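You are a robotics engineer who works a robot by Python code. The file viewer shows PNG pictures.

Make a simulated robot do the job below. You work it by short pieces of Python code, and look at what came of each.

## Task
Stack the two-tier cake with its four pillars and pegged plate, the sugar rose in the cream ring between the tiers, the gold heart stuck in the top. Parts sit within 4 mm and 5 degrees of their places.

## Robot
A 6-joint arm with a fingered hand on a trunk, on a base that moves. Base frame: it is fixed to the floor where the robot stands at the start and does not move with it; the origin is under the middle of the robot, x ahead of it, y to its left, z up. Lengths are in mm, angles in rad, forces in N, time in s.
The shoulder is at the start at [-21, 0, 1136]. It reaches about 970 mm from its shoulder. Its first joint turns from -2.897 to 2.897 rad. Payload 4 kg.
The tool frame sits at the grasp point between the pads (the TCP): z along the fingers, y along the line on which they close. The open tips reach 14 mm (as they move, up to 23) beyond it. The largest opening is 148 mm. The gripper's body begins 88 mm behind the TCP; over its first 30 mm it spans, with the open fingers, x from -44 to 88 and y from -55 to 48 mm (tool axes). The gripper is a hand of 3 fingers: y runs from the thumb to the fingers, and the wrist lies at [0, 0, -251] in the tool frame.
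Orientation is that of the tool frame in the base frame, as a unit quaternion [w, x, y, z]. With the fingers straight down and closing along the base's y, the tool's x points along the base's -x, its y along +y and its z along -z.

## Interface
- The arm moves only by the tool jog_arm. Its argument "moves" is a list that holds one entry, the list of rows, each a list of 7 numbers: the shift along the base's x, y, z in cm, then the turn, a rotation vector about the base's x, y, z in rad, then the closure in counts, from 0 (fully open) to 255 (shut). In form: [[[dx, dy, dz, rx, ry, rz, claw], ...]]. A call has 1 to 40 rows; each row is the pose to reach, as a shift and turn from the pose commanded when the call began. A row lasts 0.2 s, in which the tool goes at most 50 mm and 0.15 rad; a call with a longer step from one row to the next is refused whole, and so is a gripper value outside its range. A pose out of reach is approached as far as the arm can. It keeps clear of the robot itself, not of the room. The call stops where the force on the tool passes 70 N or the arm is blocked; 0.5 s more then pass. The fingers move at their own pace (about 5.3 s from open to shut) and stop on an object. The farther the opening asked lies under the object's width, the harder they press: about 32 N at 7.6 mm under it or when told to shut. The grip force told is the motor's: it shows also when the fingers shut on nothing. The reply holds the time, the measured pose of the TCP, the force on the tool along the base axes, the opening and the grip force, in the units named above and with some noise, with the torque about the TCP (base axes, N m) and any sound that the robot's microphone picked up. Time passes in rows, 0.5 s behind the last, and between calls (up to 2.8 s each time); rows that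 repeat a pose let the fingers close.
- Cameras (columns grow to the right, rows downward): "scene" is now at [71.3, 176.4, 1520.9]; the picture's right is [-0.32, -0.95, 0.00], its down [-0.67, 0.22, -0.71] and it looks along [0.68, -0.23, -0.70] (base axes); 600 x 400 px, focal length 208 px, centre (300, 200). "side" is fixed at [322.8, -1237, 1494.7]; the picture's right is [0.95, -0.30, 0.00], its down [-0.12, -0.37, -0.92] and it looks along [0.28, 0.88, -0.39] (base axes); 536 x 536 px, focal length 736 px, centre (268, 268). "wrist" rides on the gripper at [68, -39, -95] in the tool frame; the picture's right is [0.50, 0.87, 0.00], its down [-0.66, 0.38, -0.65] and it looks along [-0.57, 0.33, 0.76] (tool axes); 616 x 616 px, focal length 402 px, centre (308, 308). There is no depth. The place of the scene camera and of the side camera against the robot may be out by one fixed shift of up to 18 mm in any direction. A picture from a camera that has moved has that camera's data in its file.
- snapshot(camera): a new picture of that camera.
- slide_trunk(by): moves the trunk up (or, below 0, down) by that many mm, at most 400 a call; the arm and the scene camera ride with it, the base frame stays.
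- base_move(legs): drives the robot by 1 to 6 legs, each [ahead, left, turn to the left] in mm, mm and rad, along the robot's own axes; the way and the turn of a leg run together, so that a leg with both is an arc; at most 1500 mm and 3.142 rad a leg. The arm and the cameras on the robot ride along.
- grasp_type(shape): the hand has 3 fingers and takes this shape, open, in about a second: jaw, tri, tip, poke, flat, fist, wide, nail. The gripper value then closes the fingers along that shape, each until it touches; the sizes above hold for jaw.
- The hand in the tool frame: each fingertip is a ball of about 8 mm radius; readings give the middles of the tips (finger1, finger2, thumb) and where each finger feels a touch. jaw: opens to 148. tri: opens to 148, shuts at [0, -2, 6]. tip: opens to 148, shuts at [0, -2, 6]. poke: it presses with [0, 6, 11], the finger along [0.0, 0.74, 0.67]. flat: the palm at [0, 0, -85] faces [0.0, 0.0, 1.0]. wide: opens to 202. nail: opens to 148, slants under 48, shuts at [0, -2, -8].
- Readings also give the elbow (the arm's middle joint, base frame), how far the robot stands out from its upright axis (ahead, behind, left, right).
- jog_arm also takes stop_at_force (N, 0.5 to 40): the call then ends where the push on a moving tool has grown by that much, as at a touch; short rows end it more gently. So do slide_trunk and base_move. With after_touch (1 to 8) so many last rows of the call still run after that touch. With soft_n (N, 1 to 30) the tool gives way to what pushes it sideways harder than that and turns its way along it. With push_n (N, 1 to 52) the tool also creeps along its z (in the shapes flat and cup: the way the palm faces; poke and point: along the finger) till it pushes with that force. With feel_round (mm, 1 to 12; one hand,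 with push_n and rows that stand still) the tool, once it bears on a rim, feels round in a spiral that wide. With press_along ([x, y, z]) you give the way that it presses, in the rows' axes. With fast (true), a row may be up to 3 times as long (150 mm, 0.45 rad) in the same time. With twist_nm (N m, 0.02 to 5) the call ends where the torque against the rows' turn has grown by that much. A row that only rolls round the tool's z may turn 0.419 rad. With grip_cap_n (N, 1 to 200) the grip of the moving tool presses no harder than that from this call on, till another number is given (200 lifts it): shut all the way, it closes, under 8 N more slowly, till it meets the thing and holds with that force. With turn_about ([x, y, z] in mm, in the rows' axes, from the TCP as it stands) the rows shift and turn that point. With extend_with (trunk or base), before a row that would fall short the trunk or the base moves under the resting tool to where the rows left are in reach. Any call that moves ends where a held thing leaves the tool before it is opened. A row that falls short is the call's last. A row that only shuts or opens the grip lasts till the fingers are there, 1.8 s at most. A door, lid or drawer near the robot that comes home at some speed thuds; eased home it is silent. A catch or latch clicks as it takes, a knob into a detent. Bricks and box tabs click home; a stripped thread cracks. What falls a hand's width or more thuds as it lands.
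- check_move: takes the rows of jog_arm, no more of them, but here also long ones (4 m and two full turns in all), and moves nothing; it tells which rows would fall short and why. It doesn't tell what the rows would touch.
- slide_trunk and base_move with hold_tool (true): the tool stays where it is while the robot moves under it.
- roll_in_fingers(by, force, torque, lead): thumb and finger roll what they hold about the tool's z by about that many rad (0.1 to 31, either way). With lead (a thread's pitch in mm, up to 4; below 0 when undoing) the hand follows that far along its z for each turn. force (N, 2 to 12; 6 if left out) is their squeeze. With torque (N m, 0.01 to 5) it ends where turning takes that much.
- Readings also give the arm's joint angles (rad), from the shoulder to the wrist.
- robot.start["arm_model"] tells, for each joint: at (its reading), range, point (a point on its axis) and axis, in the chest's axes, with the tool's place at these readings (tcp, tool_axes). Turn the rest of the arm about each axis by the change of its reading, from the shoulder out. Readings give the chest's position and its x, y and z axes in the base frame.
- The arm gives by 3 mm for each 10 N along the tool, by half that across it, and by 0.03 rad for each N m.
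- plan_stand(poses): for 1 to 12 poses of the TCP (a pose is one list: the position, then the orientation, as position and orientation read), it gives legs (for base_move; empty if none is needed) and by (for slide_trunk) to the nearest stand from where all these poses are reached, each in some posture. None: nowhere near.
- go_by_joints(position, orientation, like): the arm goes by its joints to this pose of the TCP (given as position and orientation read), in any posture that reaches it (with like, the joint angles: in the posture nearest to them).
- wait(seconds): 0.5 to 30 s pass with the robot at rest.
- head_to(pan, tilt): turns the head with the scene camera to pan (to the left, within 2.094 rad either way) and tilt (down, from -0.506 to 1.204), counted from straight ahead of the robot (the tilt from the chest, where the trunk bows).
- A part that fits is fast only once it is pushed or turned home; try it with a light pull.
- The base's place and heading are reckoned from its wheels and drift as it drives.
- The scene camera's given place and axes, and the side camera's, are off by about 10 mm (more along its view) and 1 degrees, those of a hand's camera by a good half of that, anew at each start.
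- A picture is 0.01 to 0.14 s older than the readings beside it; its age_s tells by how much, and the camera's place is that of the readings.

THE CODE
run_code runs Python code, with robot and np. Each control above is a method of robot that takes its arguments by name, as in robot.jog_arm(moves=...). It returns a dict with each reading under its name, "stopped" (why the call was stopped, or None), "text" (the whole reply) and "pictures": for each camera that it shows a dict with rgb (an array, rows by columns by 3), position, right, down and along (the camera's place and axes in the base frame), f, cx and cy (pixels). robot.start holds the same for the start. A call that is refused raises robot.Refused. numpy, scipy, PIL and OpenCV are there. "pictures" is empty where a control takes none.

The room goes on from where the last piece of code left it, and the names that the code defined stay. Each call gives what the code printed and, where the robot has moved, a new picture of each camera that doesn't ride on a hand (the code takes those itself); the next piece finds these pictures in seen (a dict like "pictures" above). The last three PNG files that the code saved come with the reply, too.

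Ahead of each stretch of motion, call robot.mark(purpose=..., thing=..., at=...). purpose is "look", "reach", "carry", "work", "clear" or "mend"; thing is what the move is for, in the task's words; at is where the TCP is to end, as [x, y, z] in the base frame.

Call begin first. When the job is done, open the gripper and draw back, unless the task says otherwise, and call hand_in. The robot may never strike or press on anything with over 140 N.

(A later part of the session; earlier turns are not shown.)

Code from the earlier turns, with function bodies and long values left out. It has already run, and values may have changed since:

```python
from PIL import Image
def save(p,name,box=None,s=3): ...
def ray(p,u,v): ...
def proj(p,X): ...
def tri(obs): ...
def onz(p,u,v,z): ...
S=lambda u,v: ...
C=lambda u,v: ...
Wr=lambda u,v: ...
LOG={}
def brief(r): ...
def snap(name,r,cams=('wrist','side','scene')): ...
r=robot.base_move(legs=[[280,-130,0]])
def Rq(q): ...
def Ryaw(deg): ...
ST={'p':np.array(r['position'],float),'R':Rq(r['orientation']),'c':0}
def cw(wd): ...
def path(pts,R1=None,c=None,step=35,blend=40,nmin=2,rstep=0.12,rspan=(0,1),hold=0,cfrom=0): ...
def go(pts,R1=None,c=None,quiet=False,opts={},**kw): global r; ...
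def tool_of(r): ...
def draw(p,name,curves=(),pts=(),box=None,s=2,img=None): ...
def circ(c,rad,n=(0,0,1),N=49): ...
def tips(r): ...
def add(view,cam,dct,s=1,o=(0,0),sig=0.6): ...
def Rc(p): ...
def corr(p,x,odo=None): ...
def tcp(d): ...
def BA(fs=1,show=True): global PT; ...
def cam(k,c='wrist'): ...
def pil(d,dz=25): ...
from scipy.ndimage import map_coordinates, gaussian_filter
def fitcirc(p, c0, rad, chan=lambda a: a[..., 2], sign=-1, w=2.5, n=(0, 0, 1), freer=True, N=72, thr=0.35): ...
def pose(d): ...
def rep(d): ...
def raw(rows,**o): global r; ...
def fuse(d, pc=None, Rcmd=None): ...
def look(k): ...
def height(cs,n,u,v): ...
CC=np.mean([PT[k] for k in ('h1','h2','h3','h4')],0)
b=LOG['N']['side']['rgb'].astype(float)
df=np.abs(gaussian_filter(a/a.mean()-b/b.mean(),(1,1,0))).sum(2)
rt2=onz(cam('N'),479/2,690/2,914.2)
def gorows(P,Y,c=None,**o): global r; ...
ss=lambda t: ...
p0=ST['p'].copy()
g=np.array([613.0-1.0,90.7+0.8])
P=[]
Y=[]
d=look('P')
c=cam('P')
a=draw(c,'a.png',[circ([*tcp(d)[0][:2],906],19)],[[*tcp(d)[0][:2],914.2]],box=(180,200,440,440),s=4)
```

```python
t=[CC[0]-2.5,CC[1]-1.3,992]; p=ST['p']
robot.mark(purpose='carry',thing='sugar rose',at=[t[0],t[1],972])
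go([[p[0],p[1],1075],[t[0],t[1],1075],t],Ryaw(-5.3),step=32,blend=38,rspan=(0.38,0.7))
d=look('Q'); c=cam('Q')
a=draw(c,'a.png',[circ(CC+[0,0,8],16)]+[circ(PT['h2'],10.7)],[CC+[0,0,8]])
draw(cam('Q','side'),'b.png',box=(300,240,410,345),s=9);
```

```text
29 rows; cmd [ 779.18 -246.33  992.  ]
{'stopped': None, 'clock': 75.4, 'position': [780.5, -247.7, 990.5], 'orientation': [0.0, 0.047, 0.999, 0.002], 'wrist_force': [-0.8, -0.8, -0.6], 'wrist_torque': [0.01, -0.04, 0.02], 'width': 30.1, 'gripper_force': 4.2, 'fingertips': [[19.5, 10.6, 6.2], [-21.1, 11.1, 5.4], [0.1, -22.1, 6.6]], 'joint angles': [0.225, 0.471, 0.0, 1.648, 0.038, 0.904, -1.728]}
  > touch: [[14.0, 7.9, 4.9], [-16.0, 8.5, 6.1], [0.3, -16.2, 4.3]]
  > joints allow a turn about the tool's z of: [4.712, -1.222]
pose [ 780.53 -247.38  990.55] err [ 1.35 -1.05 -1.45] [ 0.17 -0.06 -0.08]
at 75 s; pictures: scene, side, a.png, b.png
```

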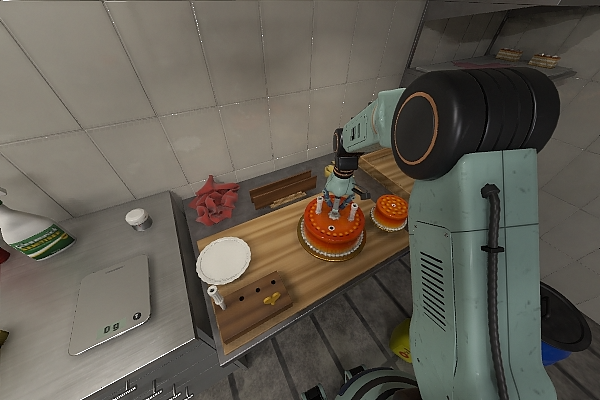

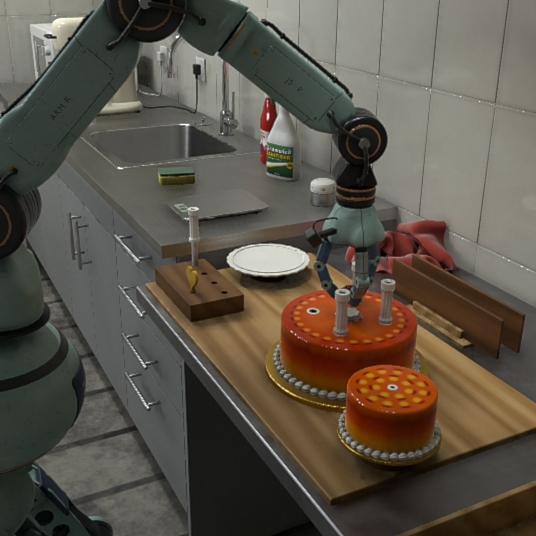

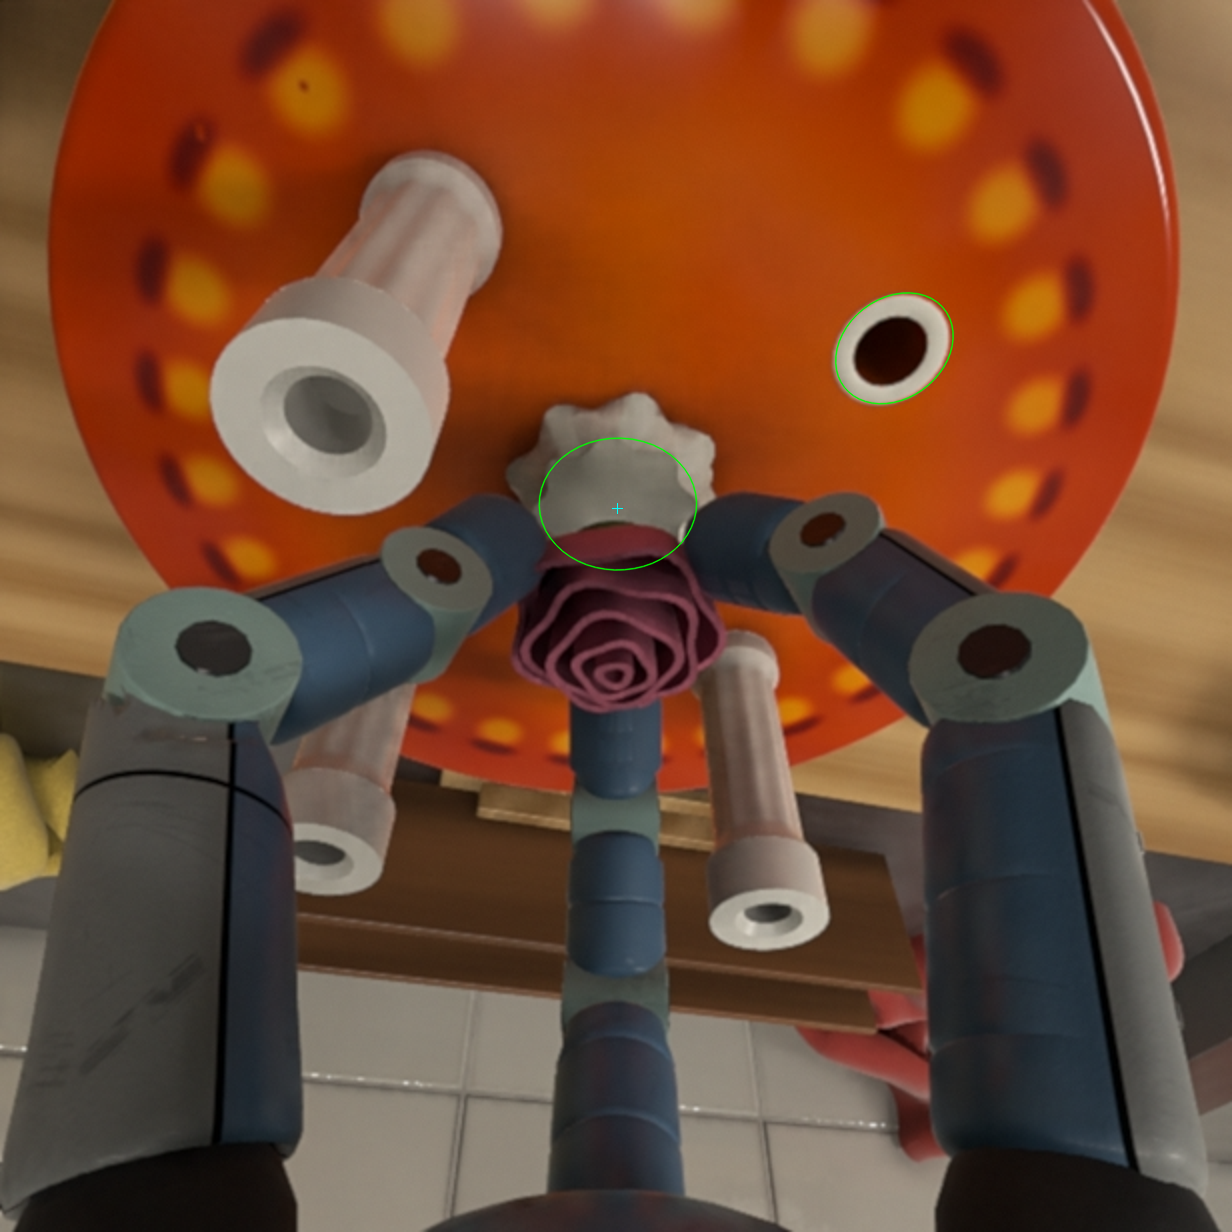

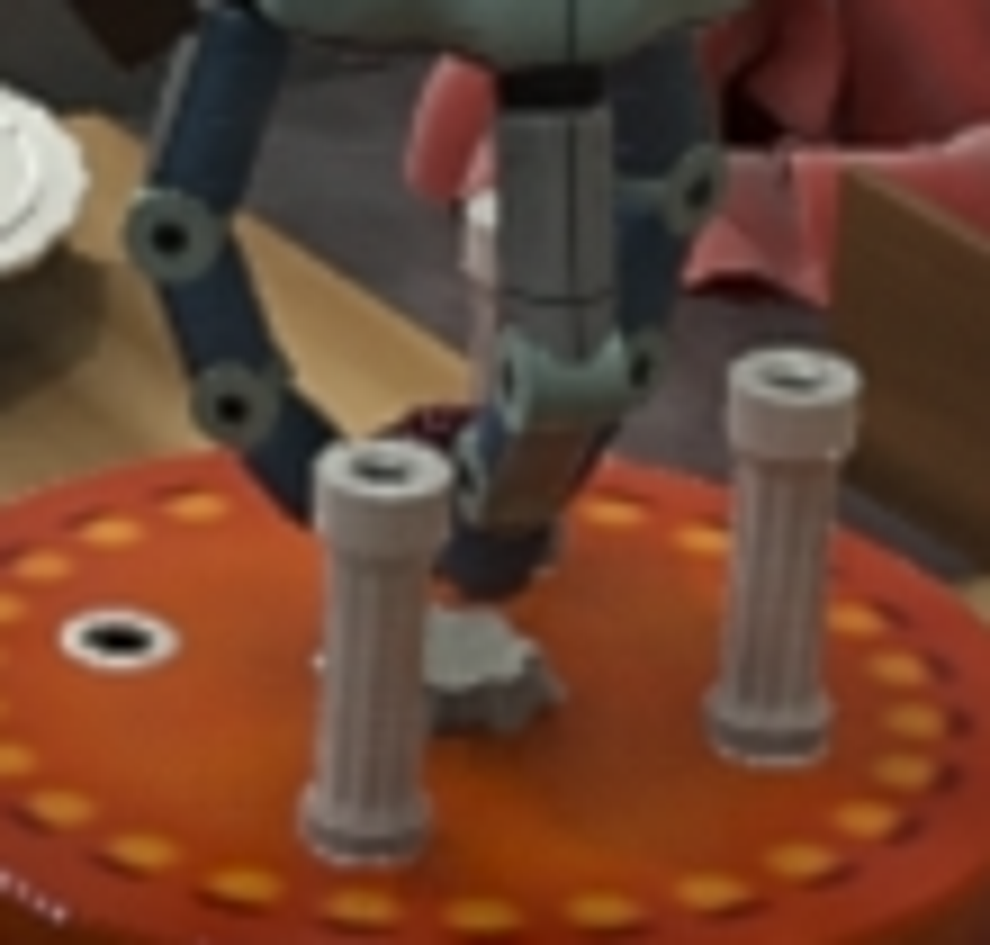

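```python
p=ST['p'].copy()
zs=[987,982,978,975.5,973.5,971.5,969.5,967.5,965.5,963.5,962]
gorows([[p[0],p[1]+0.8,z] for z in zs],[-5.3]*len(zs),stop_at_force=2)
d=snap('R',r); rep(d); fuse(d); c=cam('R')
a=draw(c,'a.png',[circ(CC+[0,0,8],16)]+[circ(PT['h2'],10.7)],[CC+[0,0,8+27.4]],box=(180,150,500,440),s=3.5)
draw(cam('R','side'),'b.png',box=(300,240,410,345),s=9);
```

```text
{'stopped': "stopped in row 9: the force on the tool changed by as much as was asked; the commanded pose now lies on the row's line, as far along as the tool got", 'clock': 77.6, 'position': [779.7, -247.0, 971.5], 'orientation': [0.001, 0.047, 0.999, 0.002], 'wrist_force': [0.1, -0.6, 0.4], 'wrist_torque': [-0.02, 0.02, -0.01], 'width': 30.2, 'gripper_force': 3.5, 'fingertips': [[18.5, 10.1, 5.5], [-21.1, 11.1, 5.4], [0.1, -22.1, 6.6]], 'joint angles': [0.222, 0.503, 0.0, 1.663, 0.038, 0.857, -1.726]}
  > touch: [[13.2, 7.4, 4.3], [-16.1, 8.6, 5.4], [0.1, -17.0, 5.0]]
  > joints allow a turn about the tool's z of: [4.712, -1.222]
  > stopped in row 9: the force on the tool changed by as much as was asked; the commanded pose now lies on the row's line, as far along as the tool got
pose [ 780.81 -246.9   970.26] err [ 1.11  0.1  -1.24] [ 0.19 -0.12 -0.13]
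at 78 s; pictures: scene, side, a.png, b.png
```

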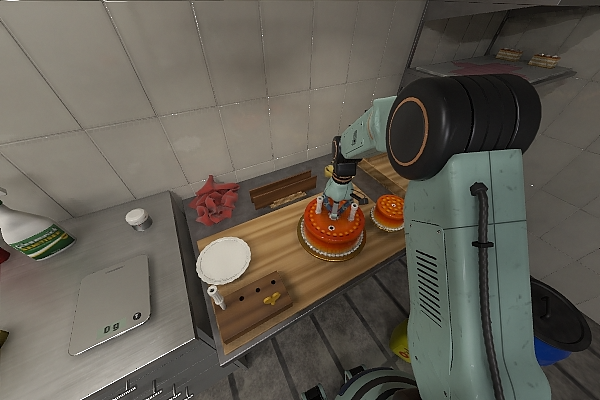

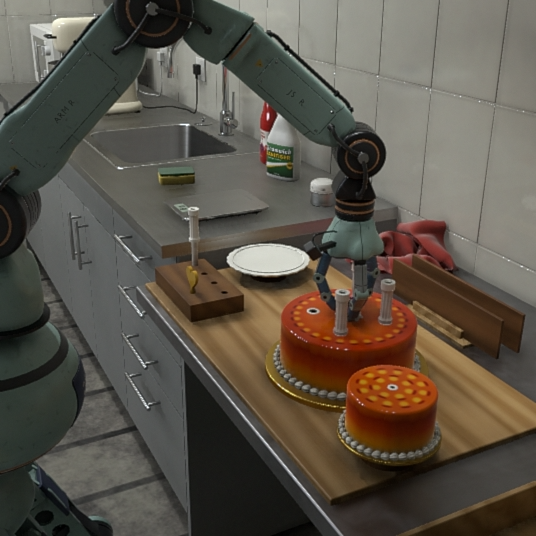

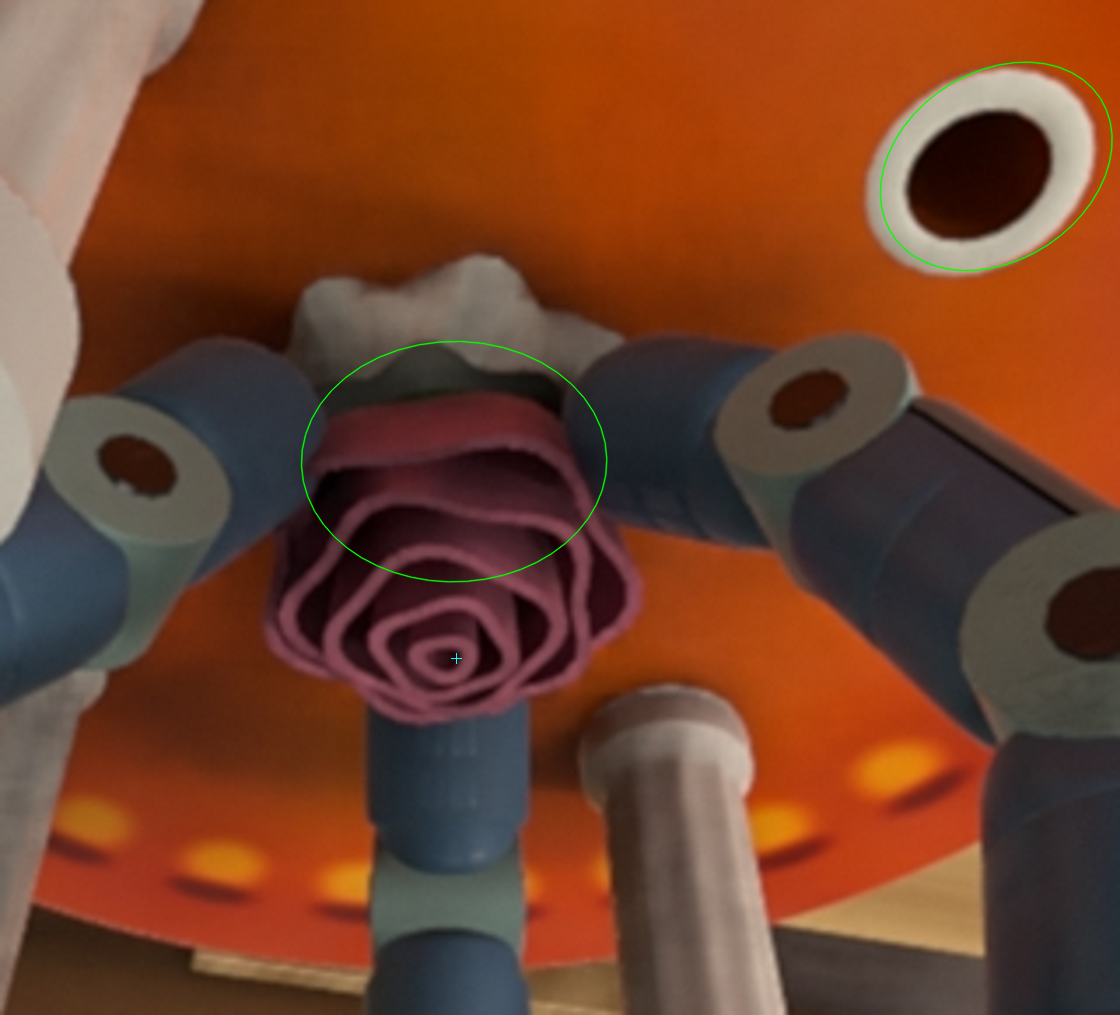

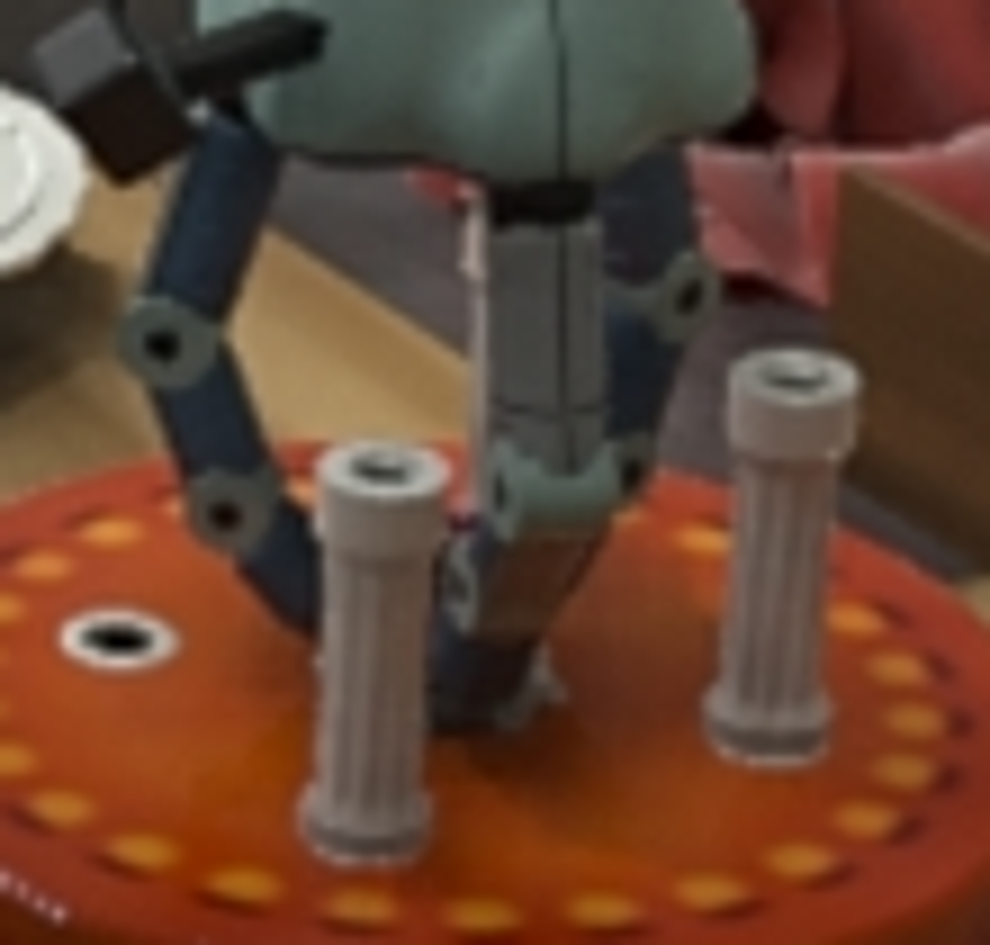

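```python
ST['p']=np.array([780.2,-246.3,970.5])
robot.mark(purpose='clear',thing='sugar rose',at=[780,-246,970])
raw([[0,0,0,cw(49)]]); print(r['stopped'],r['width'],r['wrist_force'])
assert r['width']>45
d=snap('S',r); fuse(d)
t=[PT['p1'][0],PT['p1'][1],985]; p=ST['p']
robot.mark(purpose='reach',thing='fourth pillar',at=t)
go([[p[0],p[1],1080],[t[0],t[1],1080],t],Ryaw(10),cw(38),step=36,blend=38,rspan=(0.35,0.65),cfrom=0.35)
d=look('T'); c=cam('T')
a=draw(c,'a.png',pil(d)[:3])
print(fitcirc(c,PT['p1'],11.1,w=1.5)[0]-tcp(d)[0])
draw(cam('T','side'),'b.png',pts=[CC+[0,0,35.4]],box=(300,240,410,345),s=8);
draw(cam('S'),'c.png',[circ(CC+[0,0,8],16)]+[circ(PT['h2'],10.7)],[CC+[0,0,8+27.4]],box=(180,150,500,440),s=3);
```

```text
None 47.4 [0.7, -0.1, -0.5]
26 rows; cmd [615.15 170.02 985.  ]
{'stopped': None, 'clock': 84.5, 'position': [614.8, 169.7, 985.9], 'orientation': [0.002, -0.088, 0.996, 0.0], 'wrist_force': [-0.2, -0.5, -0.4], 'wrist_torque': [0.0, 0.02, -0.03], 'width': 36.5, 'gripper_force': 0.1, 'fingertips': [[22.9, 13.2, 6.6], [-22.7, 13.7, 5.4], [0.5, -27.2, 6.0]], 'joint angles': [-0.723, 0.361, 0.0, 1.913, -0.115, 0.778, -0.948]}
  > joints allow a turn about the tool's z of: [3.84, -1.92]
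pose [615.07 169.96 985.14] err [-0.08 -0.07  0.14] [ 0.07 -0.19  0.14]
[-0.03  0.31 25.1 ]
at 84 s; pictures: scene, side, a.png, b.png, c.png
```

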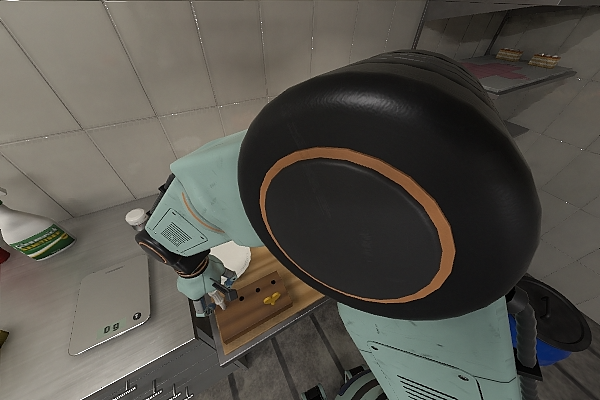

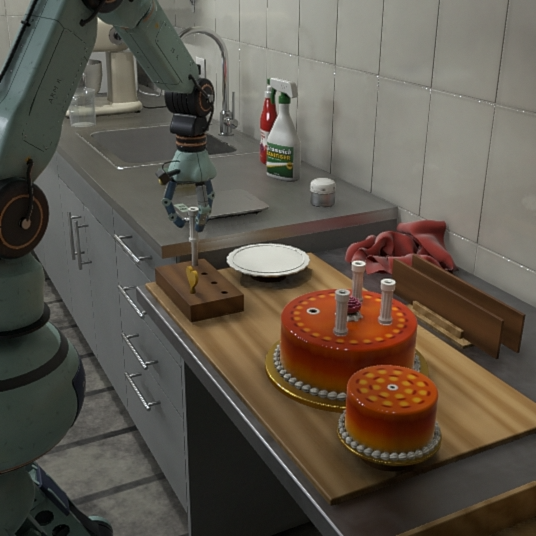

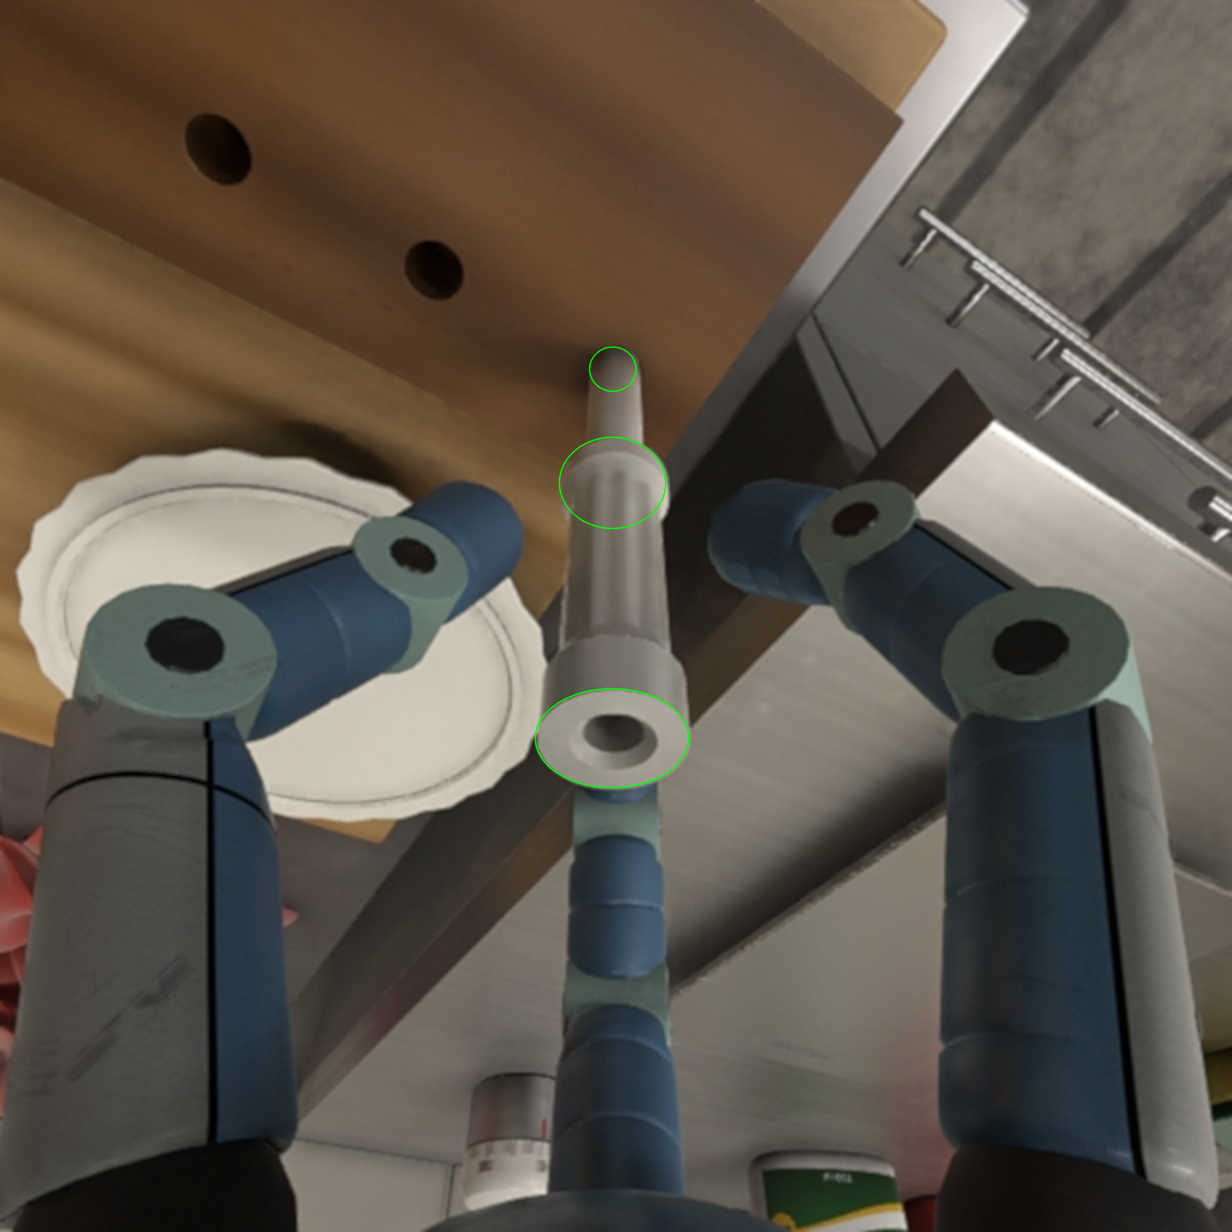

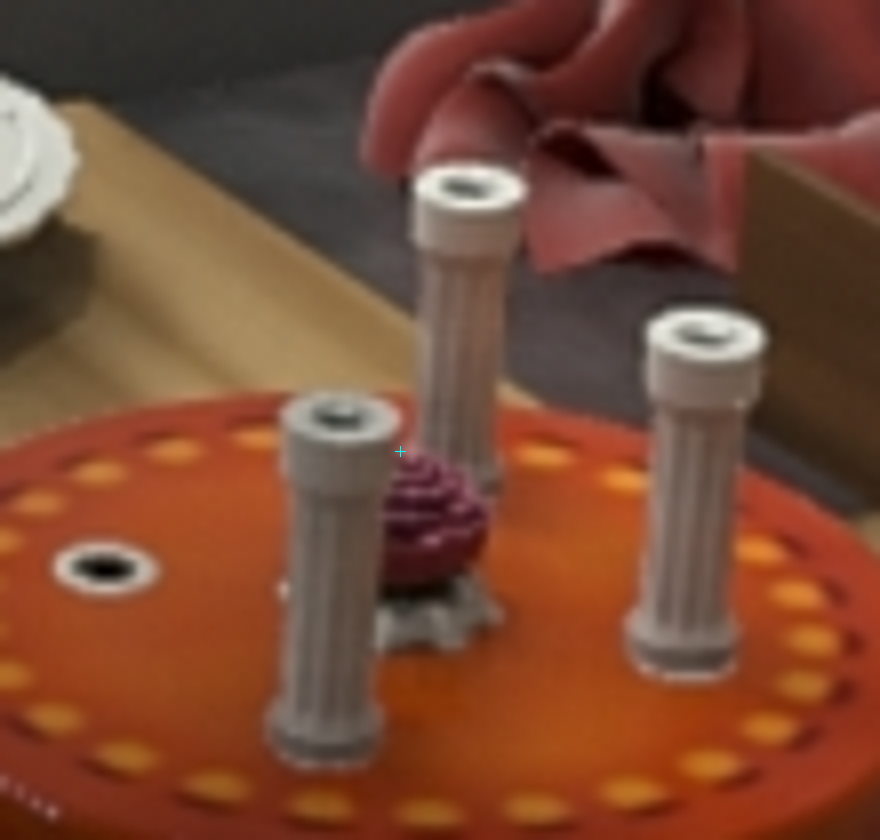

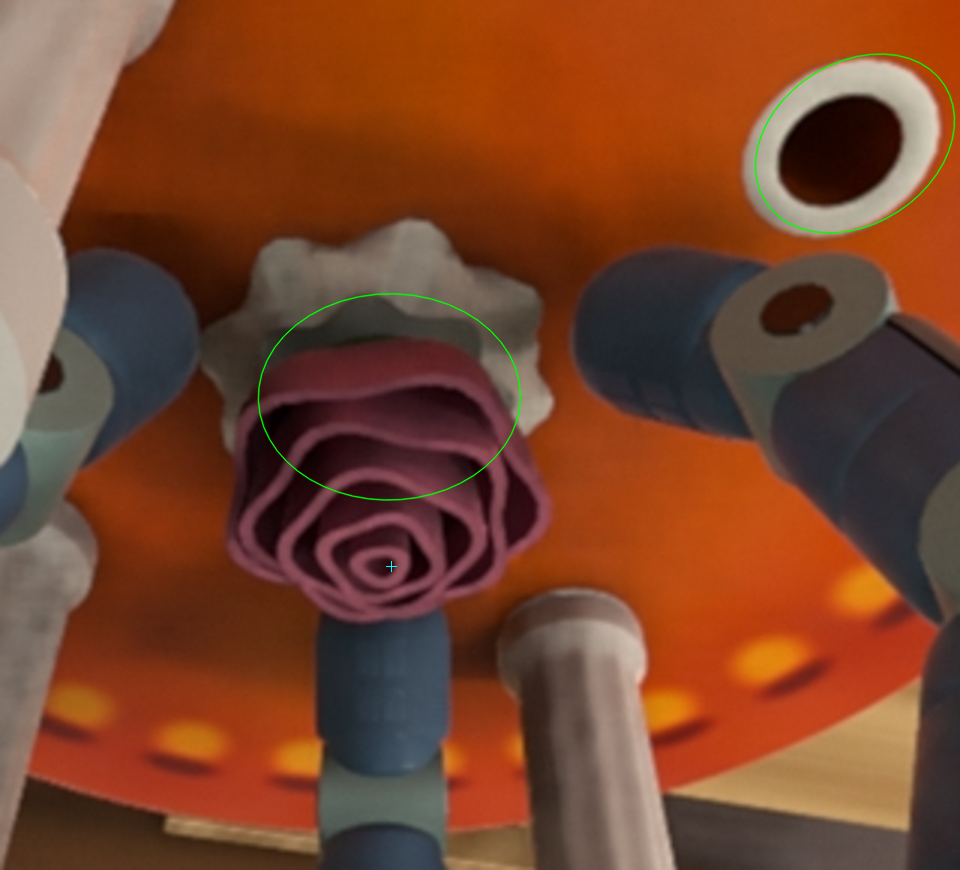

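```python
raw([[0,0,0,255]],grip_cap_n=20); brief(r)
assert 9<r['width']<19
t=[*(PT['h2'][:2]+[0.2,-1.5]),1100]; p=ST['p']
robot.mark(purpose='carry',thing='fourth pillar',at=[t[0],t[1],990])
go([[p[0],p[1],1115],[t[0],t[1],1115],t],step=32,blend=60)
d=look('U')
print('shift',fitcirc(cam('U'),PT['h2'],10.7)[0]-tcp(d)[0]-(fitcirc(cam('E'),PT['h4'],10.7)[0]-tcp(LOG['E'])[0]-[1.6,-1.4,0]))
HS=[PT[k] for k in ('h1','h2','h3','h4')]
a=draw(cam('U'),'a.png',pil(d)+[circ(h,10.5) for h in HS])
Image.fromarray(np.hstack([draw(cam(k),None,box=(270,115,345,215),s=6) for k in 'ELU'])).save('b.png')
draw(cam('U','side'),'c.png',pil(d)+[circ(h,10.5) for h in HS],box=(250,185,420,345),s=6);
```

```text
{'stopped': None, 'clock': 85.9, 'position': [614.8, 169.8, 985.7], 'orientation': [0.002, -0.088, 0.996, 0.0], 'wrist_force': [-0.3, 0.8, 0.1], 'wrist_torque': [-0.01, 0.01, -0.01], 'width': 13.1, 'gripper_force': 19.9, 'fingertips': [[13.2, 6.5, 4.9], [-10.5, 7.0, 4.1], [0.2, -11.7, 4.4]], 'joint angles': [-0.723, 0.361, 0.0, 1.913, -0.115, 0.778, -0.948]}
  > mean force: [-0.12, 0.05, 0.26]
  > touch: [[8.1, 5.2, 4.5], [-6.6, 5.1, 4.5], [0.5, -7.8, 4.9]]
  > joints allow a turn about the tool's z of: [3.84, -1.92]
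25 rows; cmd [ 733.35 -212.15 1100.  ]
{'stopped': None, 'clock': 91.2, 'position': [731.9, -211.6, 1099.0], 'orientation': [0.001, -0.088, 0.996, -0.001], 'wrist_force': [0.5, 0.2, 0.5], 'wrist_torque': [0.02, 0.01, 0.0], 'width': 13.0, 'gripper_force': 20.2, 'fingertips': [[13.1, 8.6, 4.9], [-10.5, 7.0, 4.1], [0.0, -11.0, 5.3]], 'joint angles': [0.178, 0.215, 0.0, 1.721, 0.024, 1.086, -1.939]}
  > touch: [[8.8, 5.7, 5.4], [-7.3, 5.4, 4.5], [0.9, -6.6, 4.7]]
  > joints allow a turn about the tool's z of: [4.887, -1.047]
pose [ 732.44 -211.13 1098.68] err [-0.91  1.02 -1.32] [-0.03 -0.11  0.12]
shift [ 0.47 -0.42  0.78]
at 91 s; pictures: scene, side, a.png, b.png, c.png
```

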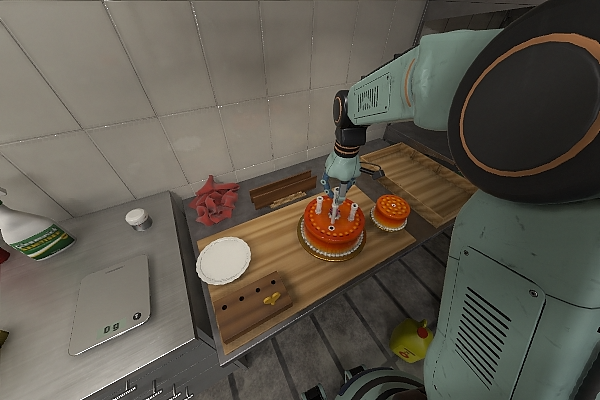

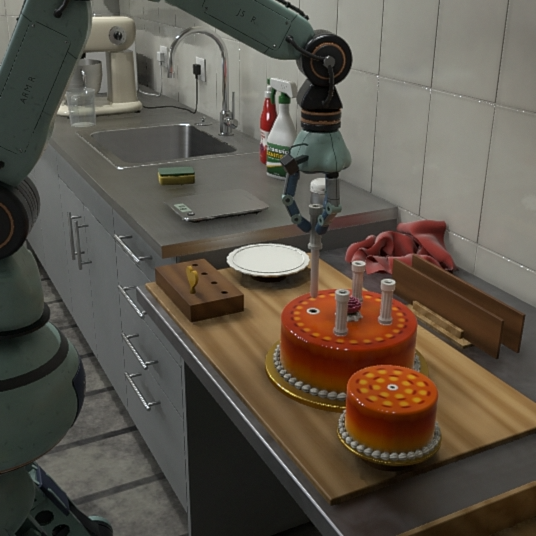

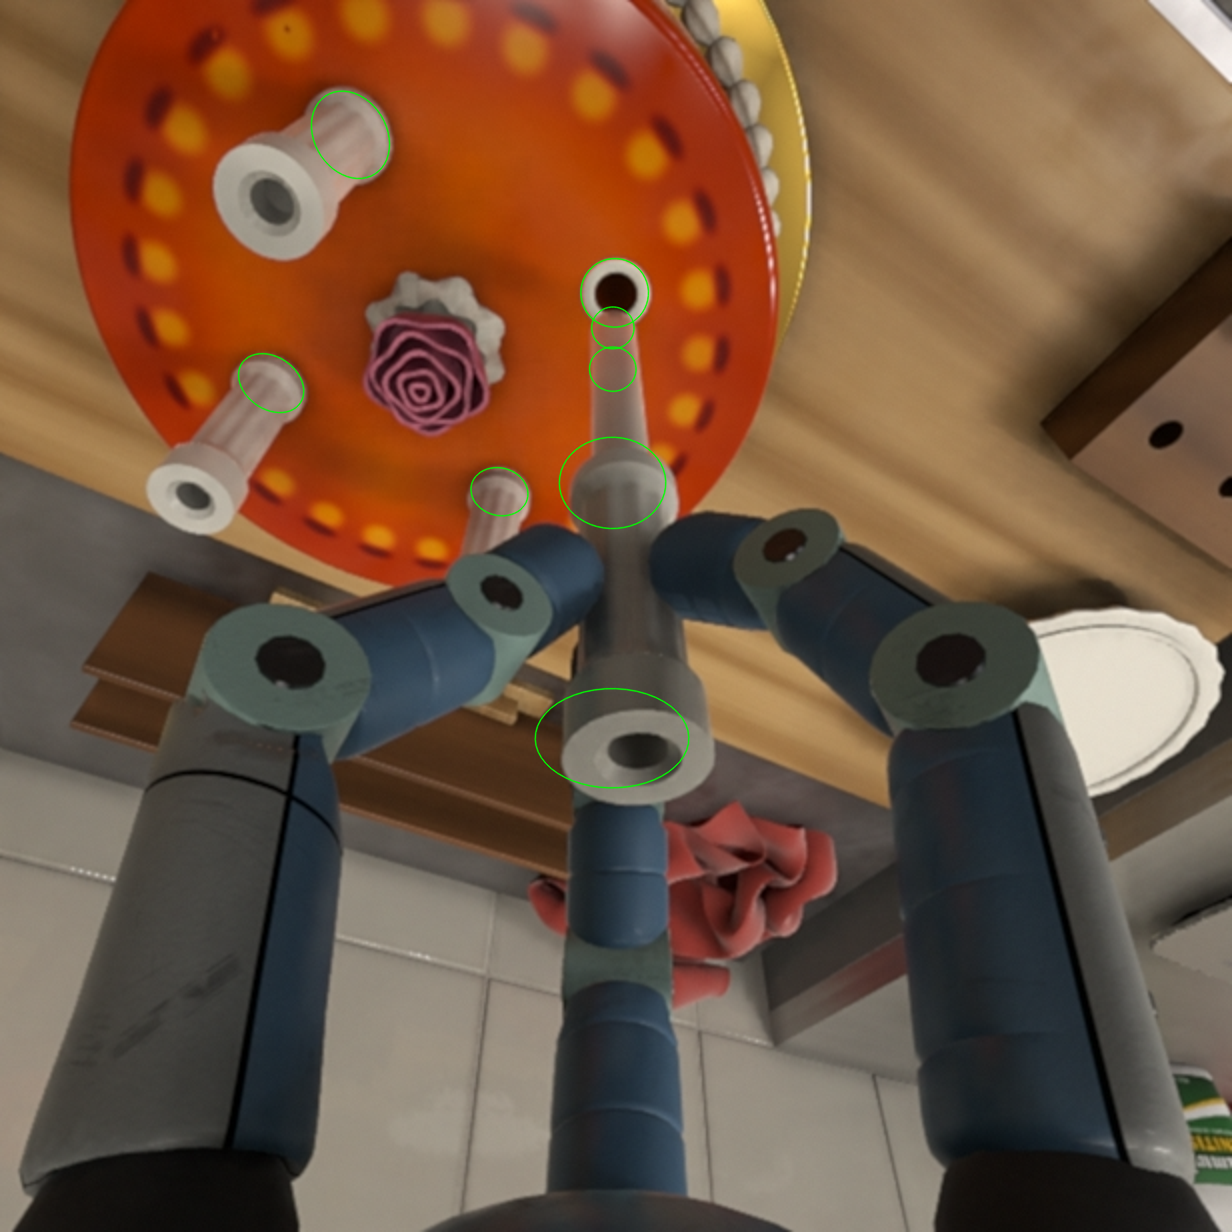

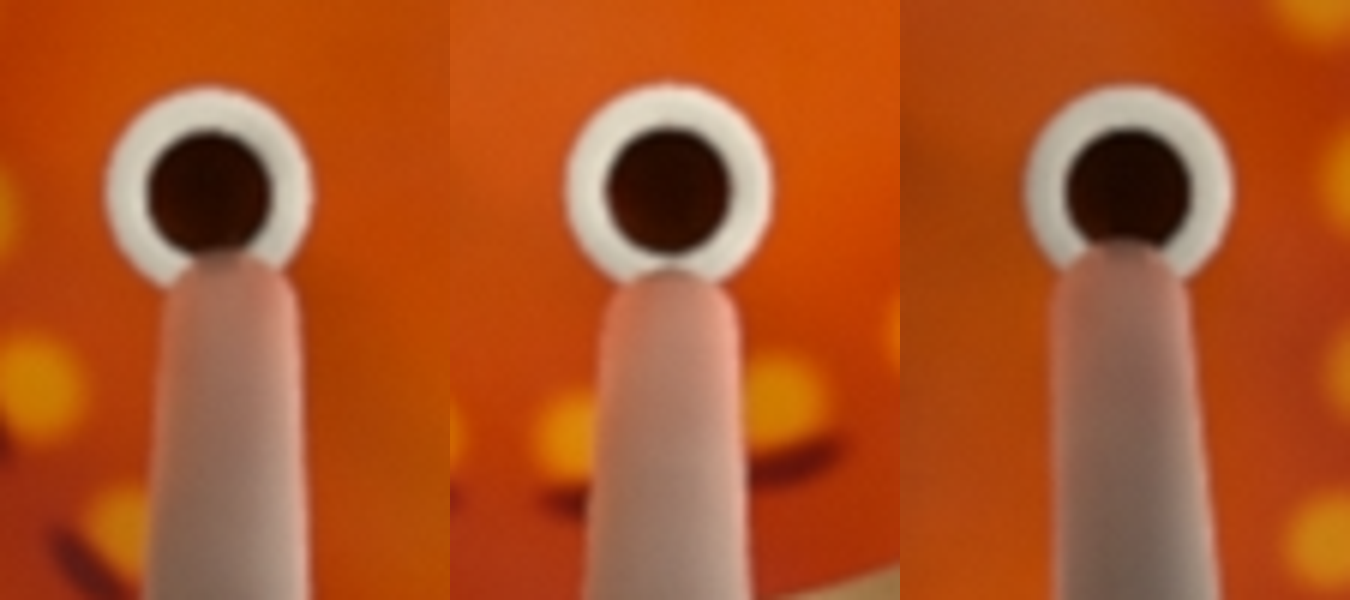

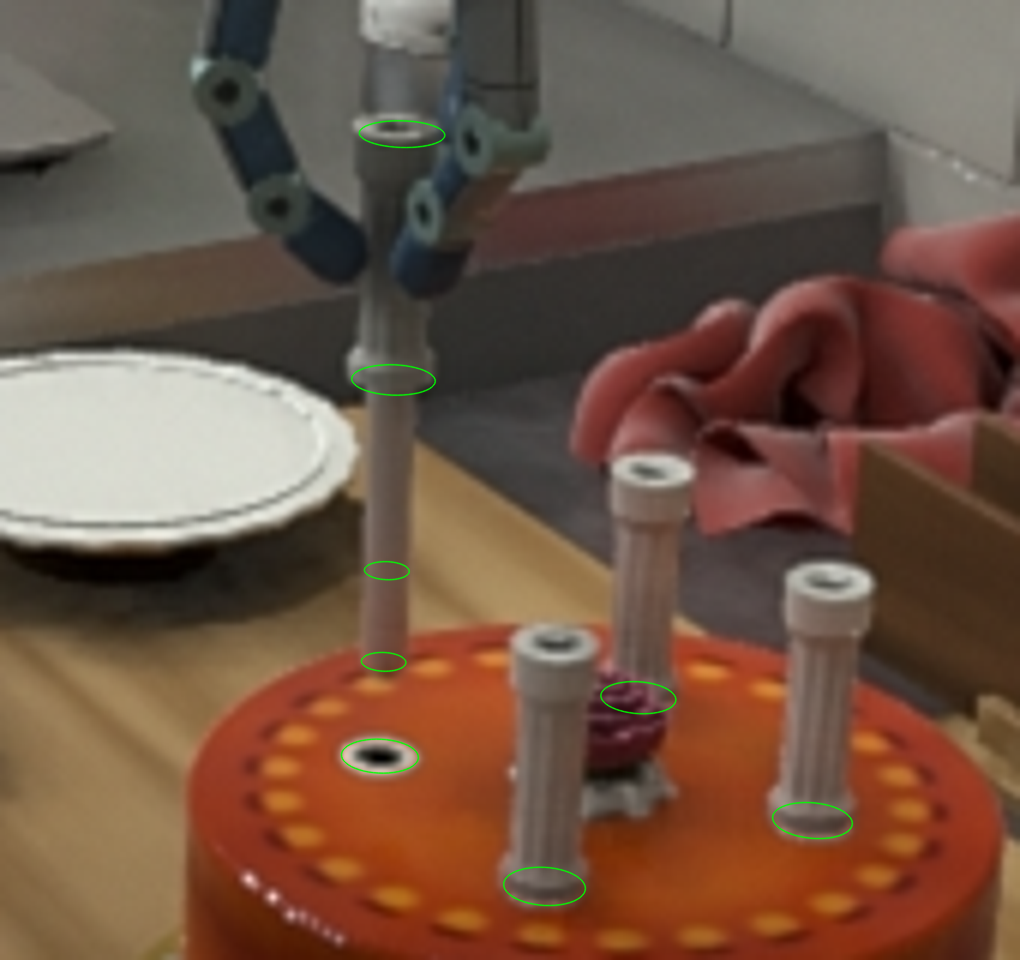

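```python
p=ST['p'].copy(); t=[p[0]-0.1,p[1]-2.7,983]
robot.mark(purpose='work',thing='fourth pillar',at=[t[0],t[1],990])
go([[p[0]+0.1,p[1]+1.1,1076],t],step=22,blend=5,opts=dict(stop_at_force=10))
d=snap('V',r); rep(d); fuse(d)
draw(cam('V','side'),'b.png',[circ(PT[n]+[0,0,69.5],11) for n in ('h1','h2','h3','h4')],box=(290,245,410,345),s=8);
# plate from several views
PC=np.array([770,155,885.])
for z in (878,882,886,890):
    print(z,[(k,)+fitcirc(cam(k),[770,155,z],86,w=10,N=180) for k in 'ABC'],fitcirc(cam('U','side'),[770,155,z],86,w=12,N=180))
draw(cam('U','side'),'c.png',box=(218,235,320,300),s=11);
```

```text
8 rows; cmd [ 732.9 -213.8  989.9]
{'stopped': "stopped in row 8: the force on the tool changed by as much as was asked; the commanded pose now lies on the row's line, as far along as the tool got", 'clock': 96.7, 'position': [732.9, -213.8, 989.9], 'orientation': [0.002, -0.088, 0.996, 0.0], 'wrist_force': [-0.6, 0.5, 2.0], 'wrist_torque': [0.02, -0.01, 0.03], 'width': 13.2, 'gripper_force': 19.9, 'fingertips': [[13.1, 8.6, 4.9], [-12.3, 7.3, 4.8], [0.0, -11.0, 5.3]], 'joint angles': [0.178, 0.36, 0.0, 1.852, 0.031, 0.808, -1.948]}
  > touch: [[8.4, 6.7, 4.8], [-7.1, 6.0, 5.0], [1.0, -6.6, 5.0]]
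  > joints allow a turn about the tool's z of: [4.887, -1.047]
  > stopped in row 8: the force on the tool changed by as much as was asked; the commanded pose now lies on the row's line, as far along as the tool got
pose [ 733.88 -214.19  988.95] err [ 0.98 -0.39 -0.95] [ 0.01 -0.21  0.11]
878 [('A', array([778.62, 168.14, 878.  ]), 90.8, 53), ('B', array([781.32, 158.07, 878.  ]), 83.9, 33), ('C', array([783.56, 160.94, 878.  ]), 85.28, 20)] (array([778.64, 183.94, 878.  ]), 90.28, 37)
882 [('A', array([775.99, 164.39, 882.  ]), 89.8, 44), ('B', array([775.62, 162.66, 882.  ]), 89.97, 34), ('C', array([777.88, 164.78, 882.  ]), 90.81, 25)] (array([775.86, 174.68, 882.  ]), 89.86, 40)
886 [('A', array([773.48, 160.64, 886.  ]), 88.88, 42), ('B', array([772.74, 159.94, 886.  ]), 88.69, 34), ('C', array([773.57, 160.86, 886.  ]), 89.11, 37)] (array([772.8 , 165.36, 886.  ]), 89.11, 36)
890 [('A', array([770.81, 156.94, 890.  ]), 87.84, 40), ('B', array([769.97, 157.17, 890.  ]), 87.39, 32), ('C', array([769.61, 156.8 , 890.  ]), 87.21, 28)] (array([769.94, 155.88, 890.  ]), 88.56, 43)
at 97 s; pictures: scene, side, b.png, c.png
```

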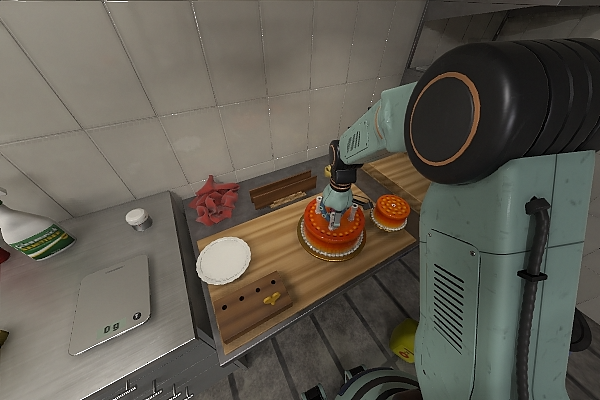

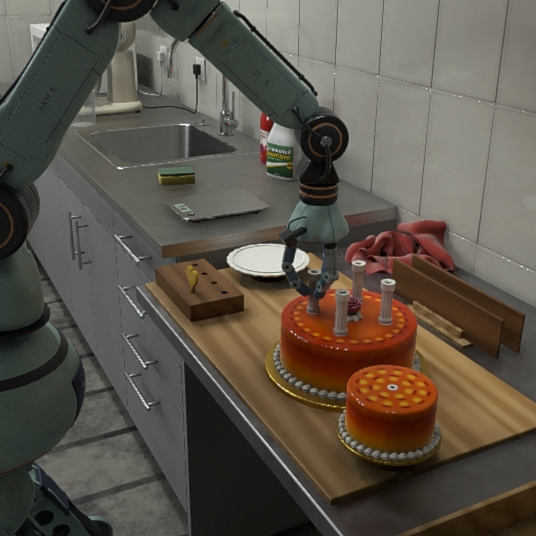

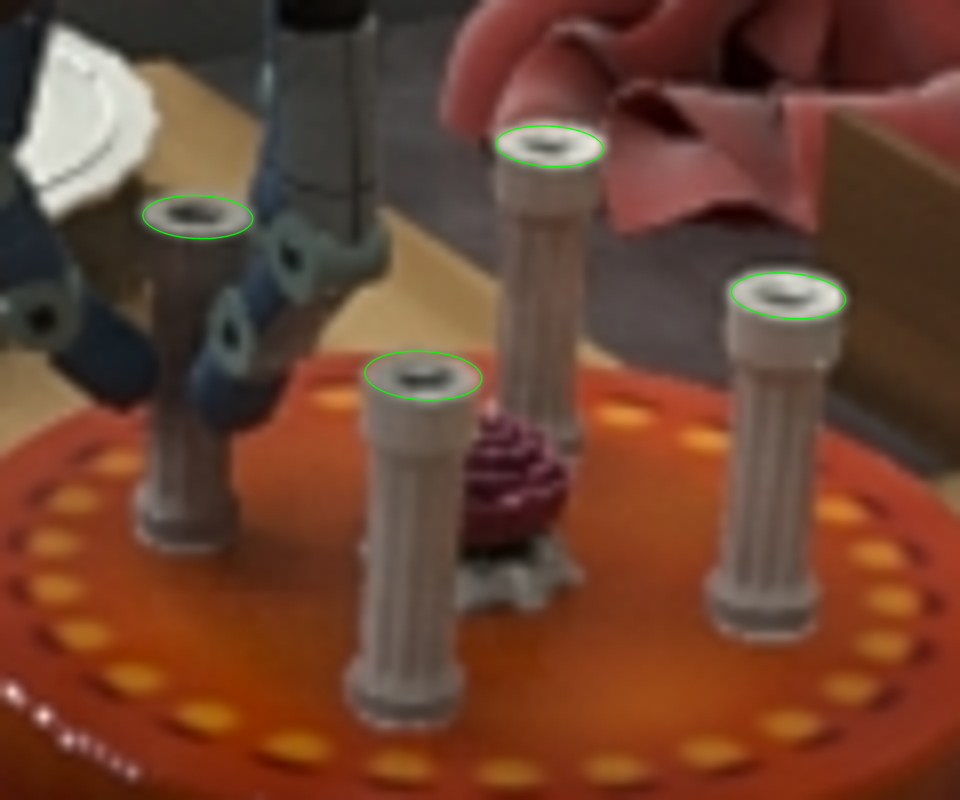

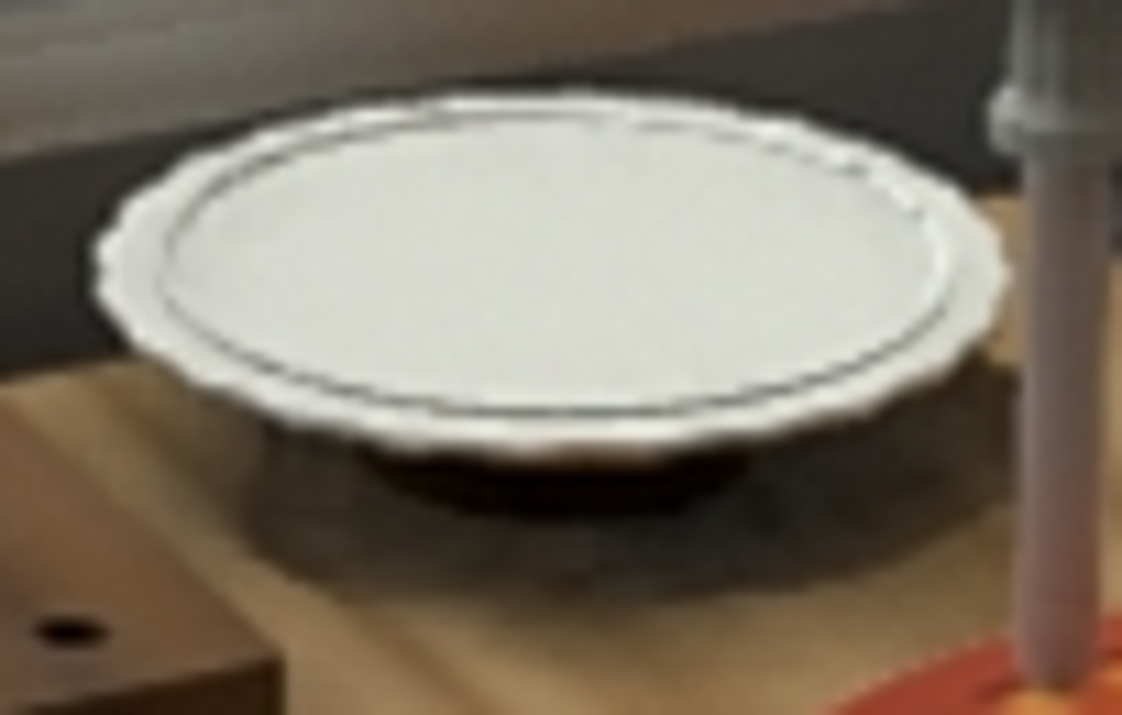

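```python
ST['p']=np.array([733.4,-214.2,989.2])
robot.mark(purpose='clear',thing='fourth pillar',at=[733,-214,989])
raw([[-0.3,0.3,0,cw(38)]]); print(r['stopped'],r['width'],r['wrist_force'])
assert r['width']>33
t=[770.1,157,975]; p=ST['p']
robot.mark(purpose='reach',thing='pegged plate',at=[770,157,886])
go([[p[0],p[1]+2,1070],[t[0],t[1],1050],t],Ryaw(10),0,step=34,blend=45,cfrom=0.2)
r=robot.grasp_type(shape='wide'); brief(r); ST['c']=0
d=look('W'); c=cam('W')
a=draw(c,'a.png',[circ([770.1,157,889.5],88.5)])
print(fitcirc(c,[770,157,889.5],87,w=6,N=180))
draw(cam('W','side'),'b.png',[circ(x,8,x-cam('W','side')['position']) for x in tips(r)],box=(190,130,350,300),s=7);
```

```text
None 38.4 [-0.6, -0.7, -0.6]
22 rows; cmd [770.1 157.  975. ]
{'stopped': None, 'clock': 102.8, 'position': [769.5, 156.2, 974.1], 'orientation': [0.002, -0.088, 0.996, 0.0], 'wrist_force': [-0.4, -0.1, 0.0], 'wrist_torque': [0.01, 0.02, 0.0], 'width': 146.6, 'gripper_force': 0.0, 'fingertips': [[70.6, 40.6, 5.3], [-70.9, 40.8, 6.5], [-0.1, -82.4, 5.7]], 'joint angles': [-0.527, 0.63, 0.0, 1.431, -0.075, 0.976, -1.185]}
  > joints allow a turn about the tool's z of: [4.189, -1.745]
{'stopped': None, 'clock': 103.7, 'position': [769.6, 156.2, 974.5], 'orientation': [0.002, -0.088, 0.996, 0.0], 'wrist_force': [-1.0, -0.4, -0.8], 'wrist_torque': [-0.02, -0.01, 0.0], 'width': 201.7, 'gripper_force': 0.0, 'fingertips': [[95.9, 54.7, -11.0], [-94.6, 55.3, -11.2], [0.1, -108.9, -12.8]], 'joint angles': [-0.527, 0.63, 0.0, 1.431, -0.075, 0.976, -1.185]}
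pose [769.83 156.43 974.48] err [-0.27 -0.57 -0.52] [ 0.04 -0.22  0.12]
(array([771.39, 157.88, 889.5 ]), 86.62, 63)
at 104 s; pictures: scene, side, a.png, b.png
```

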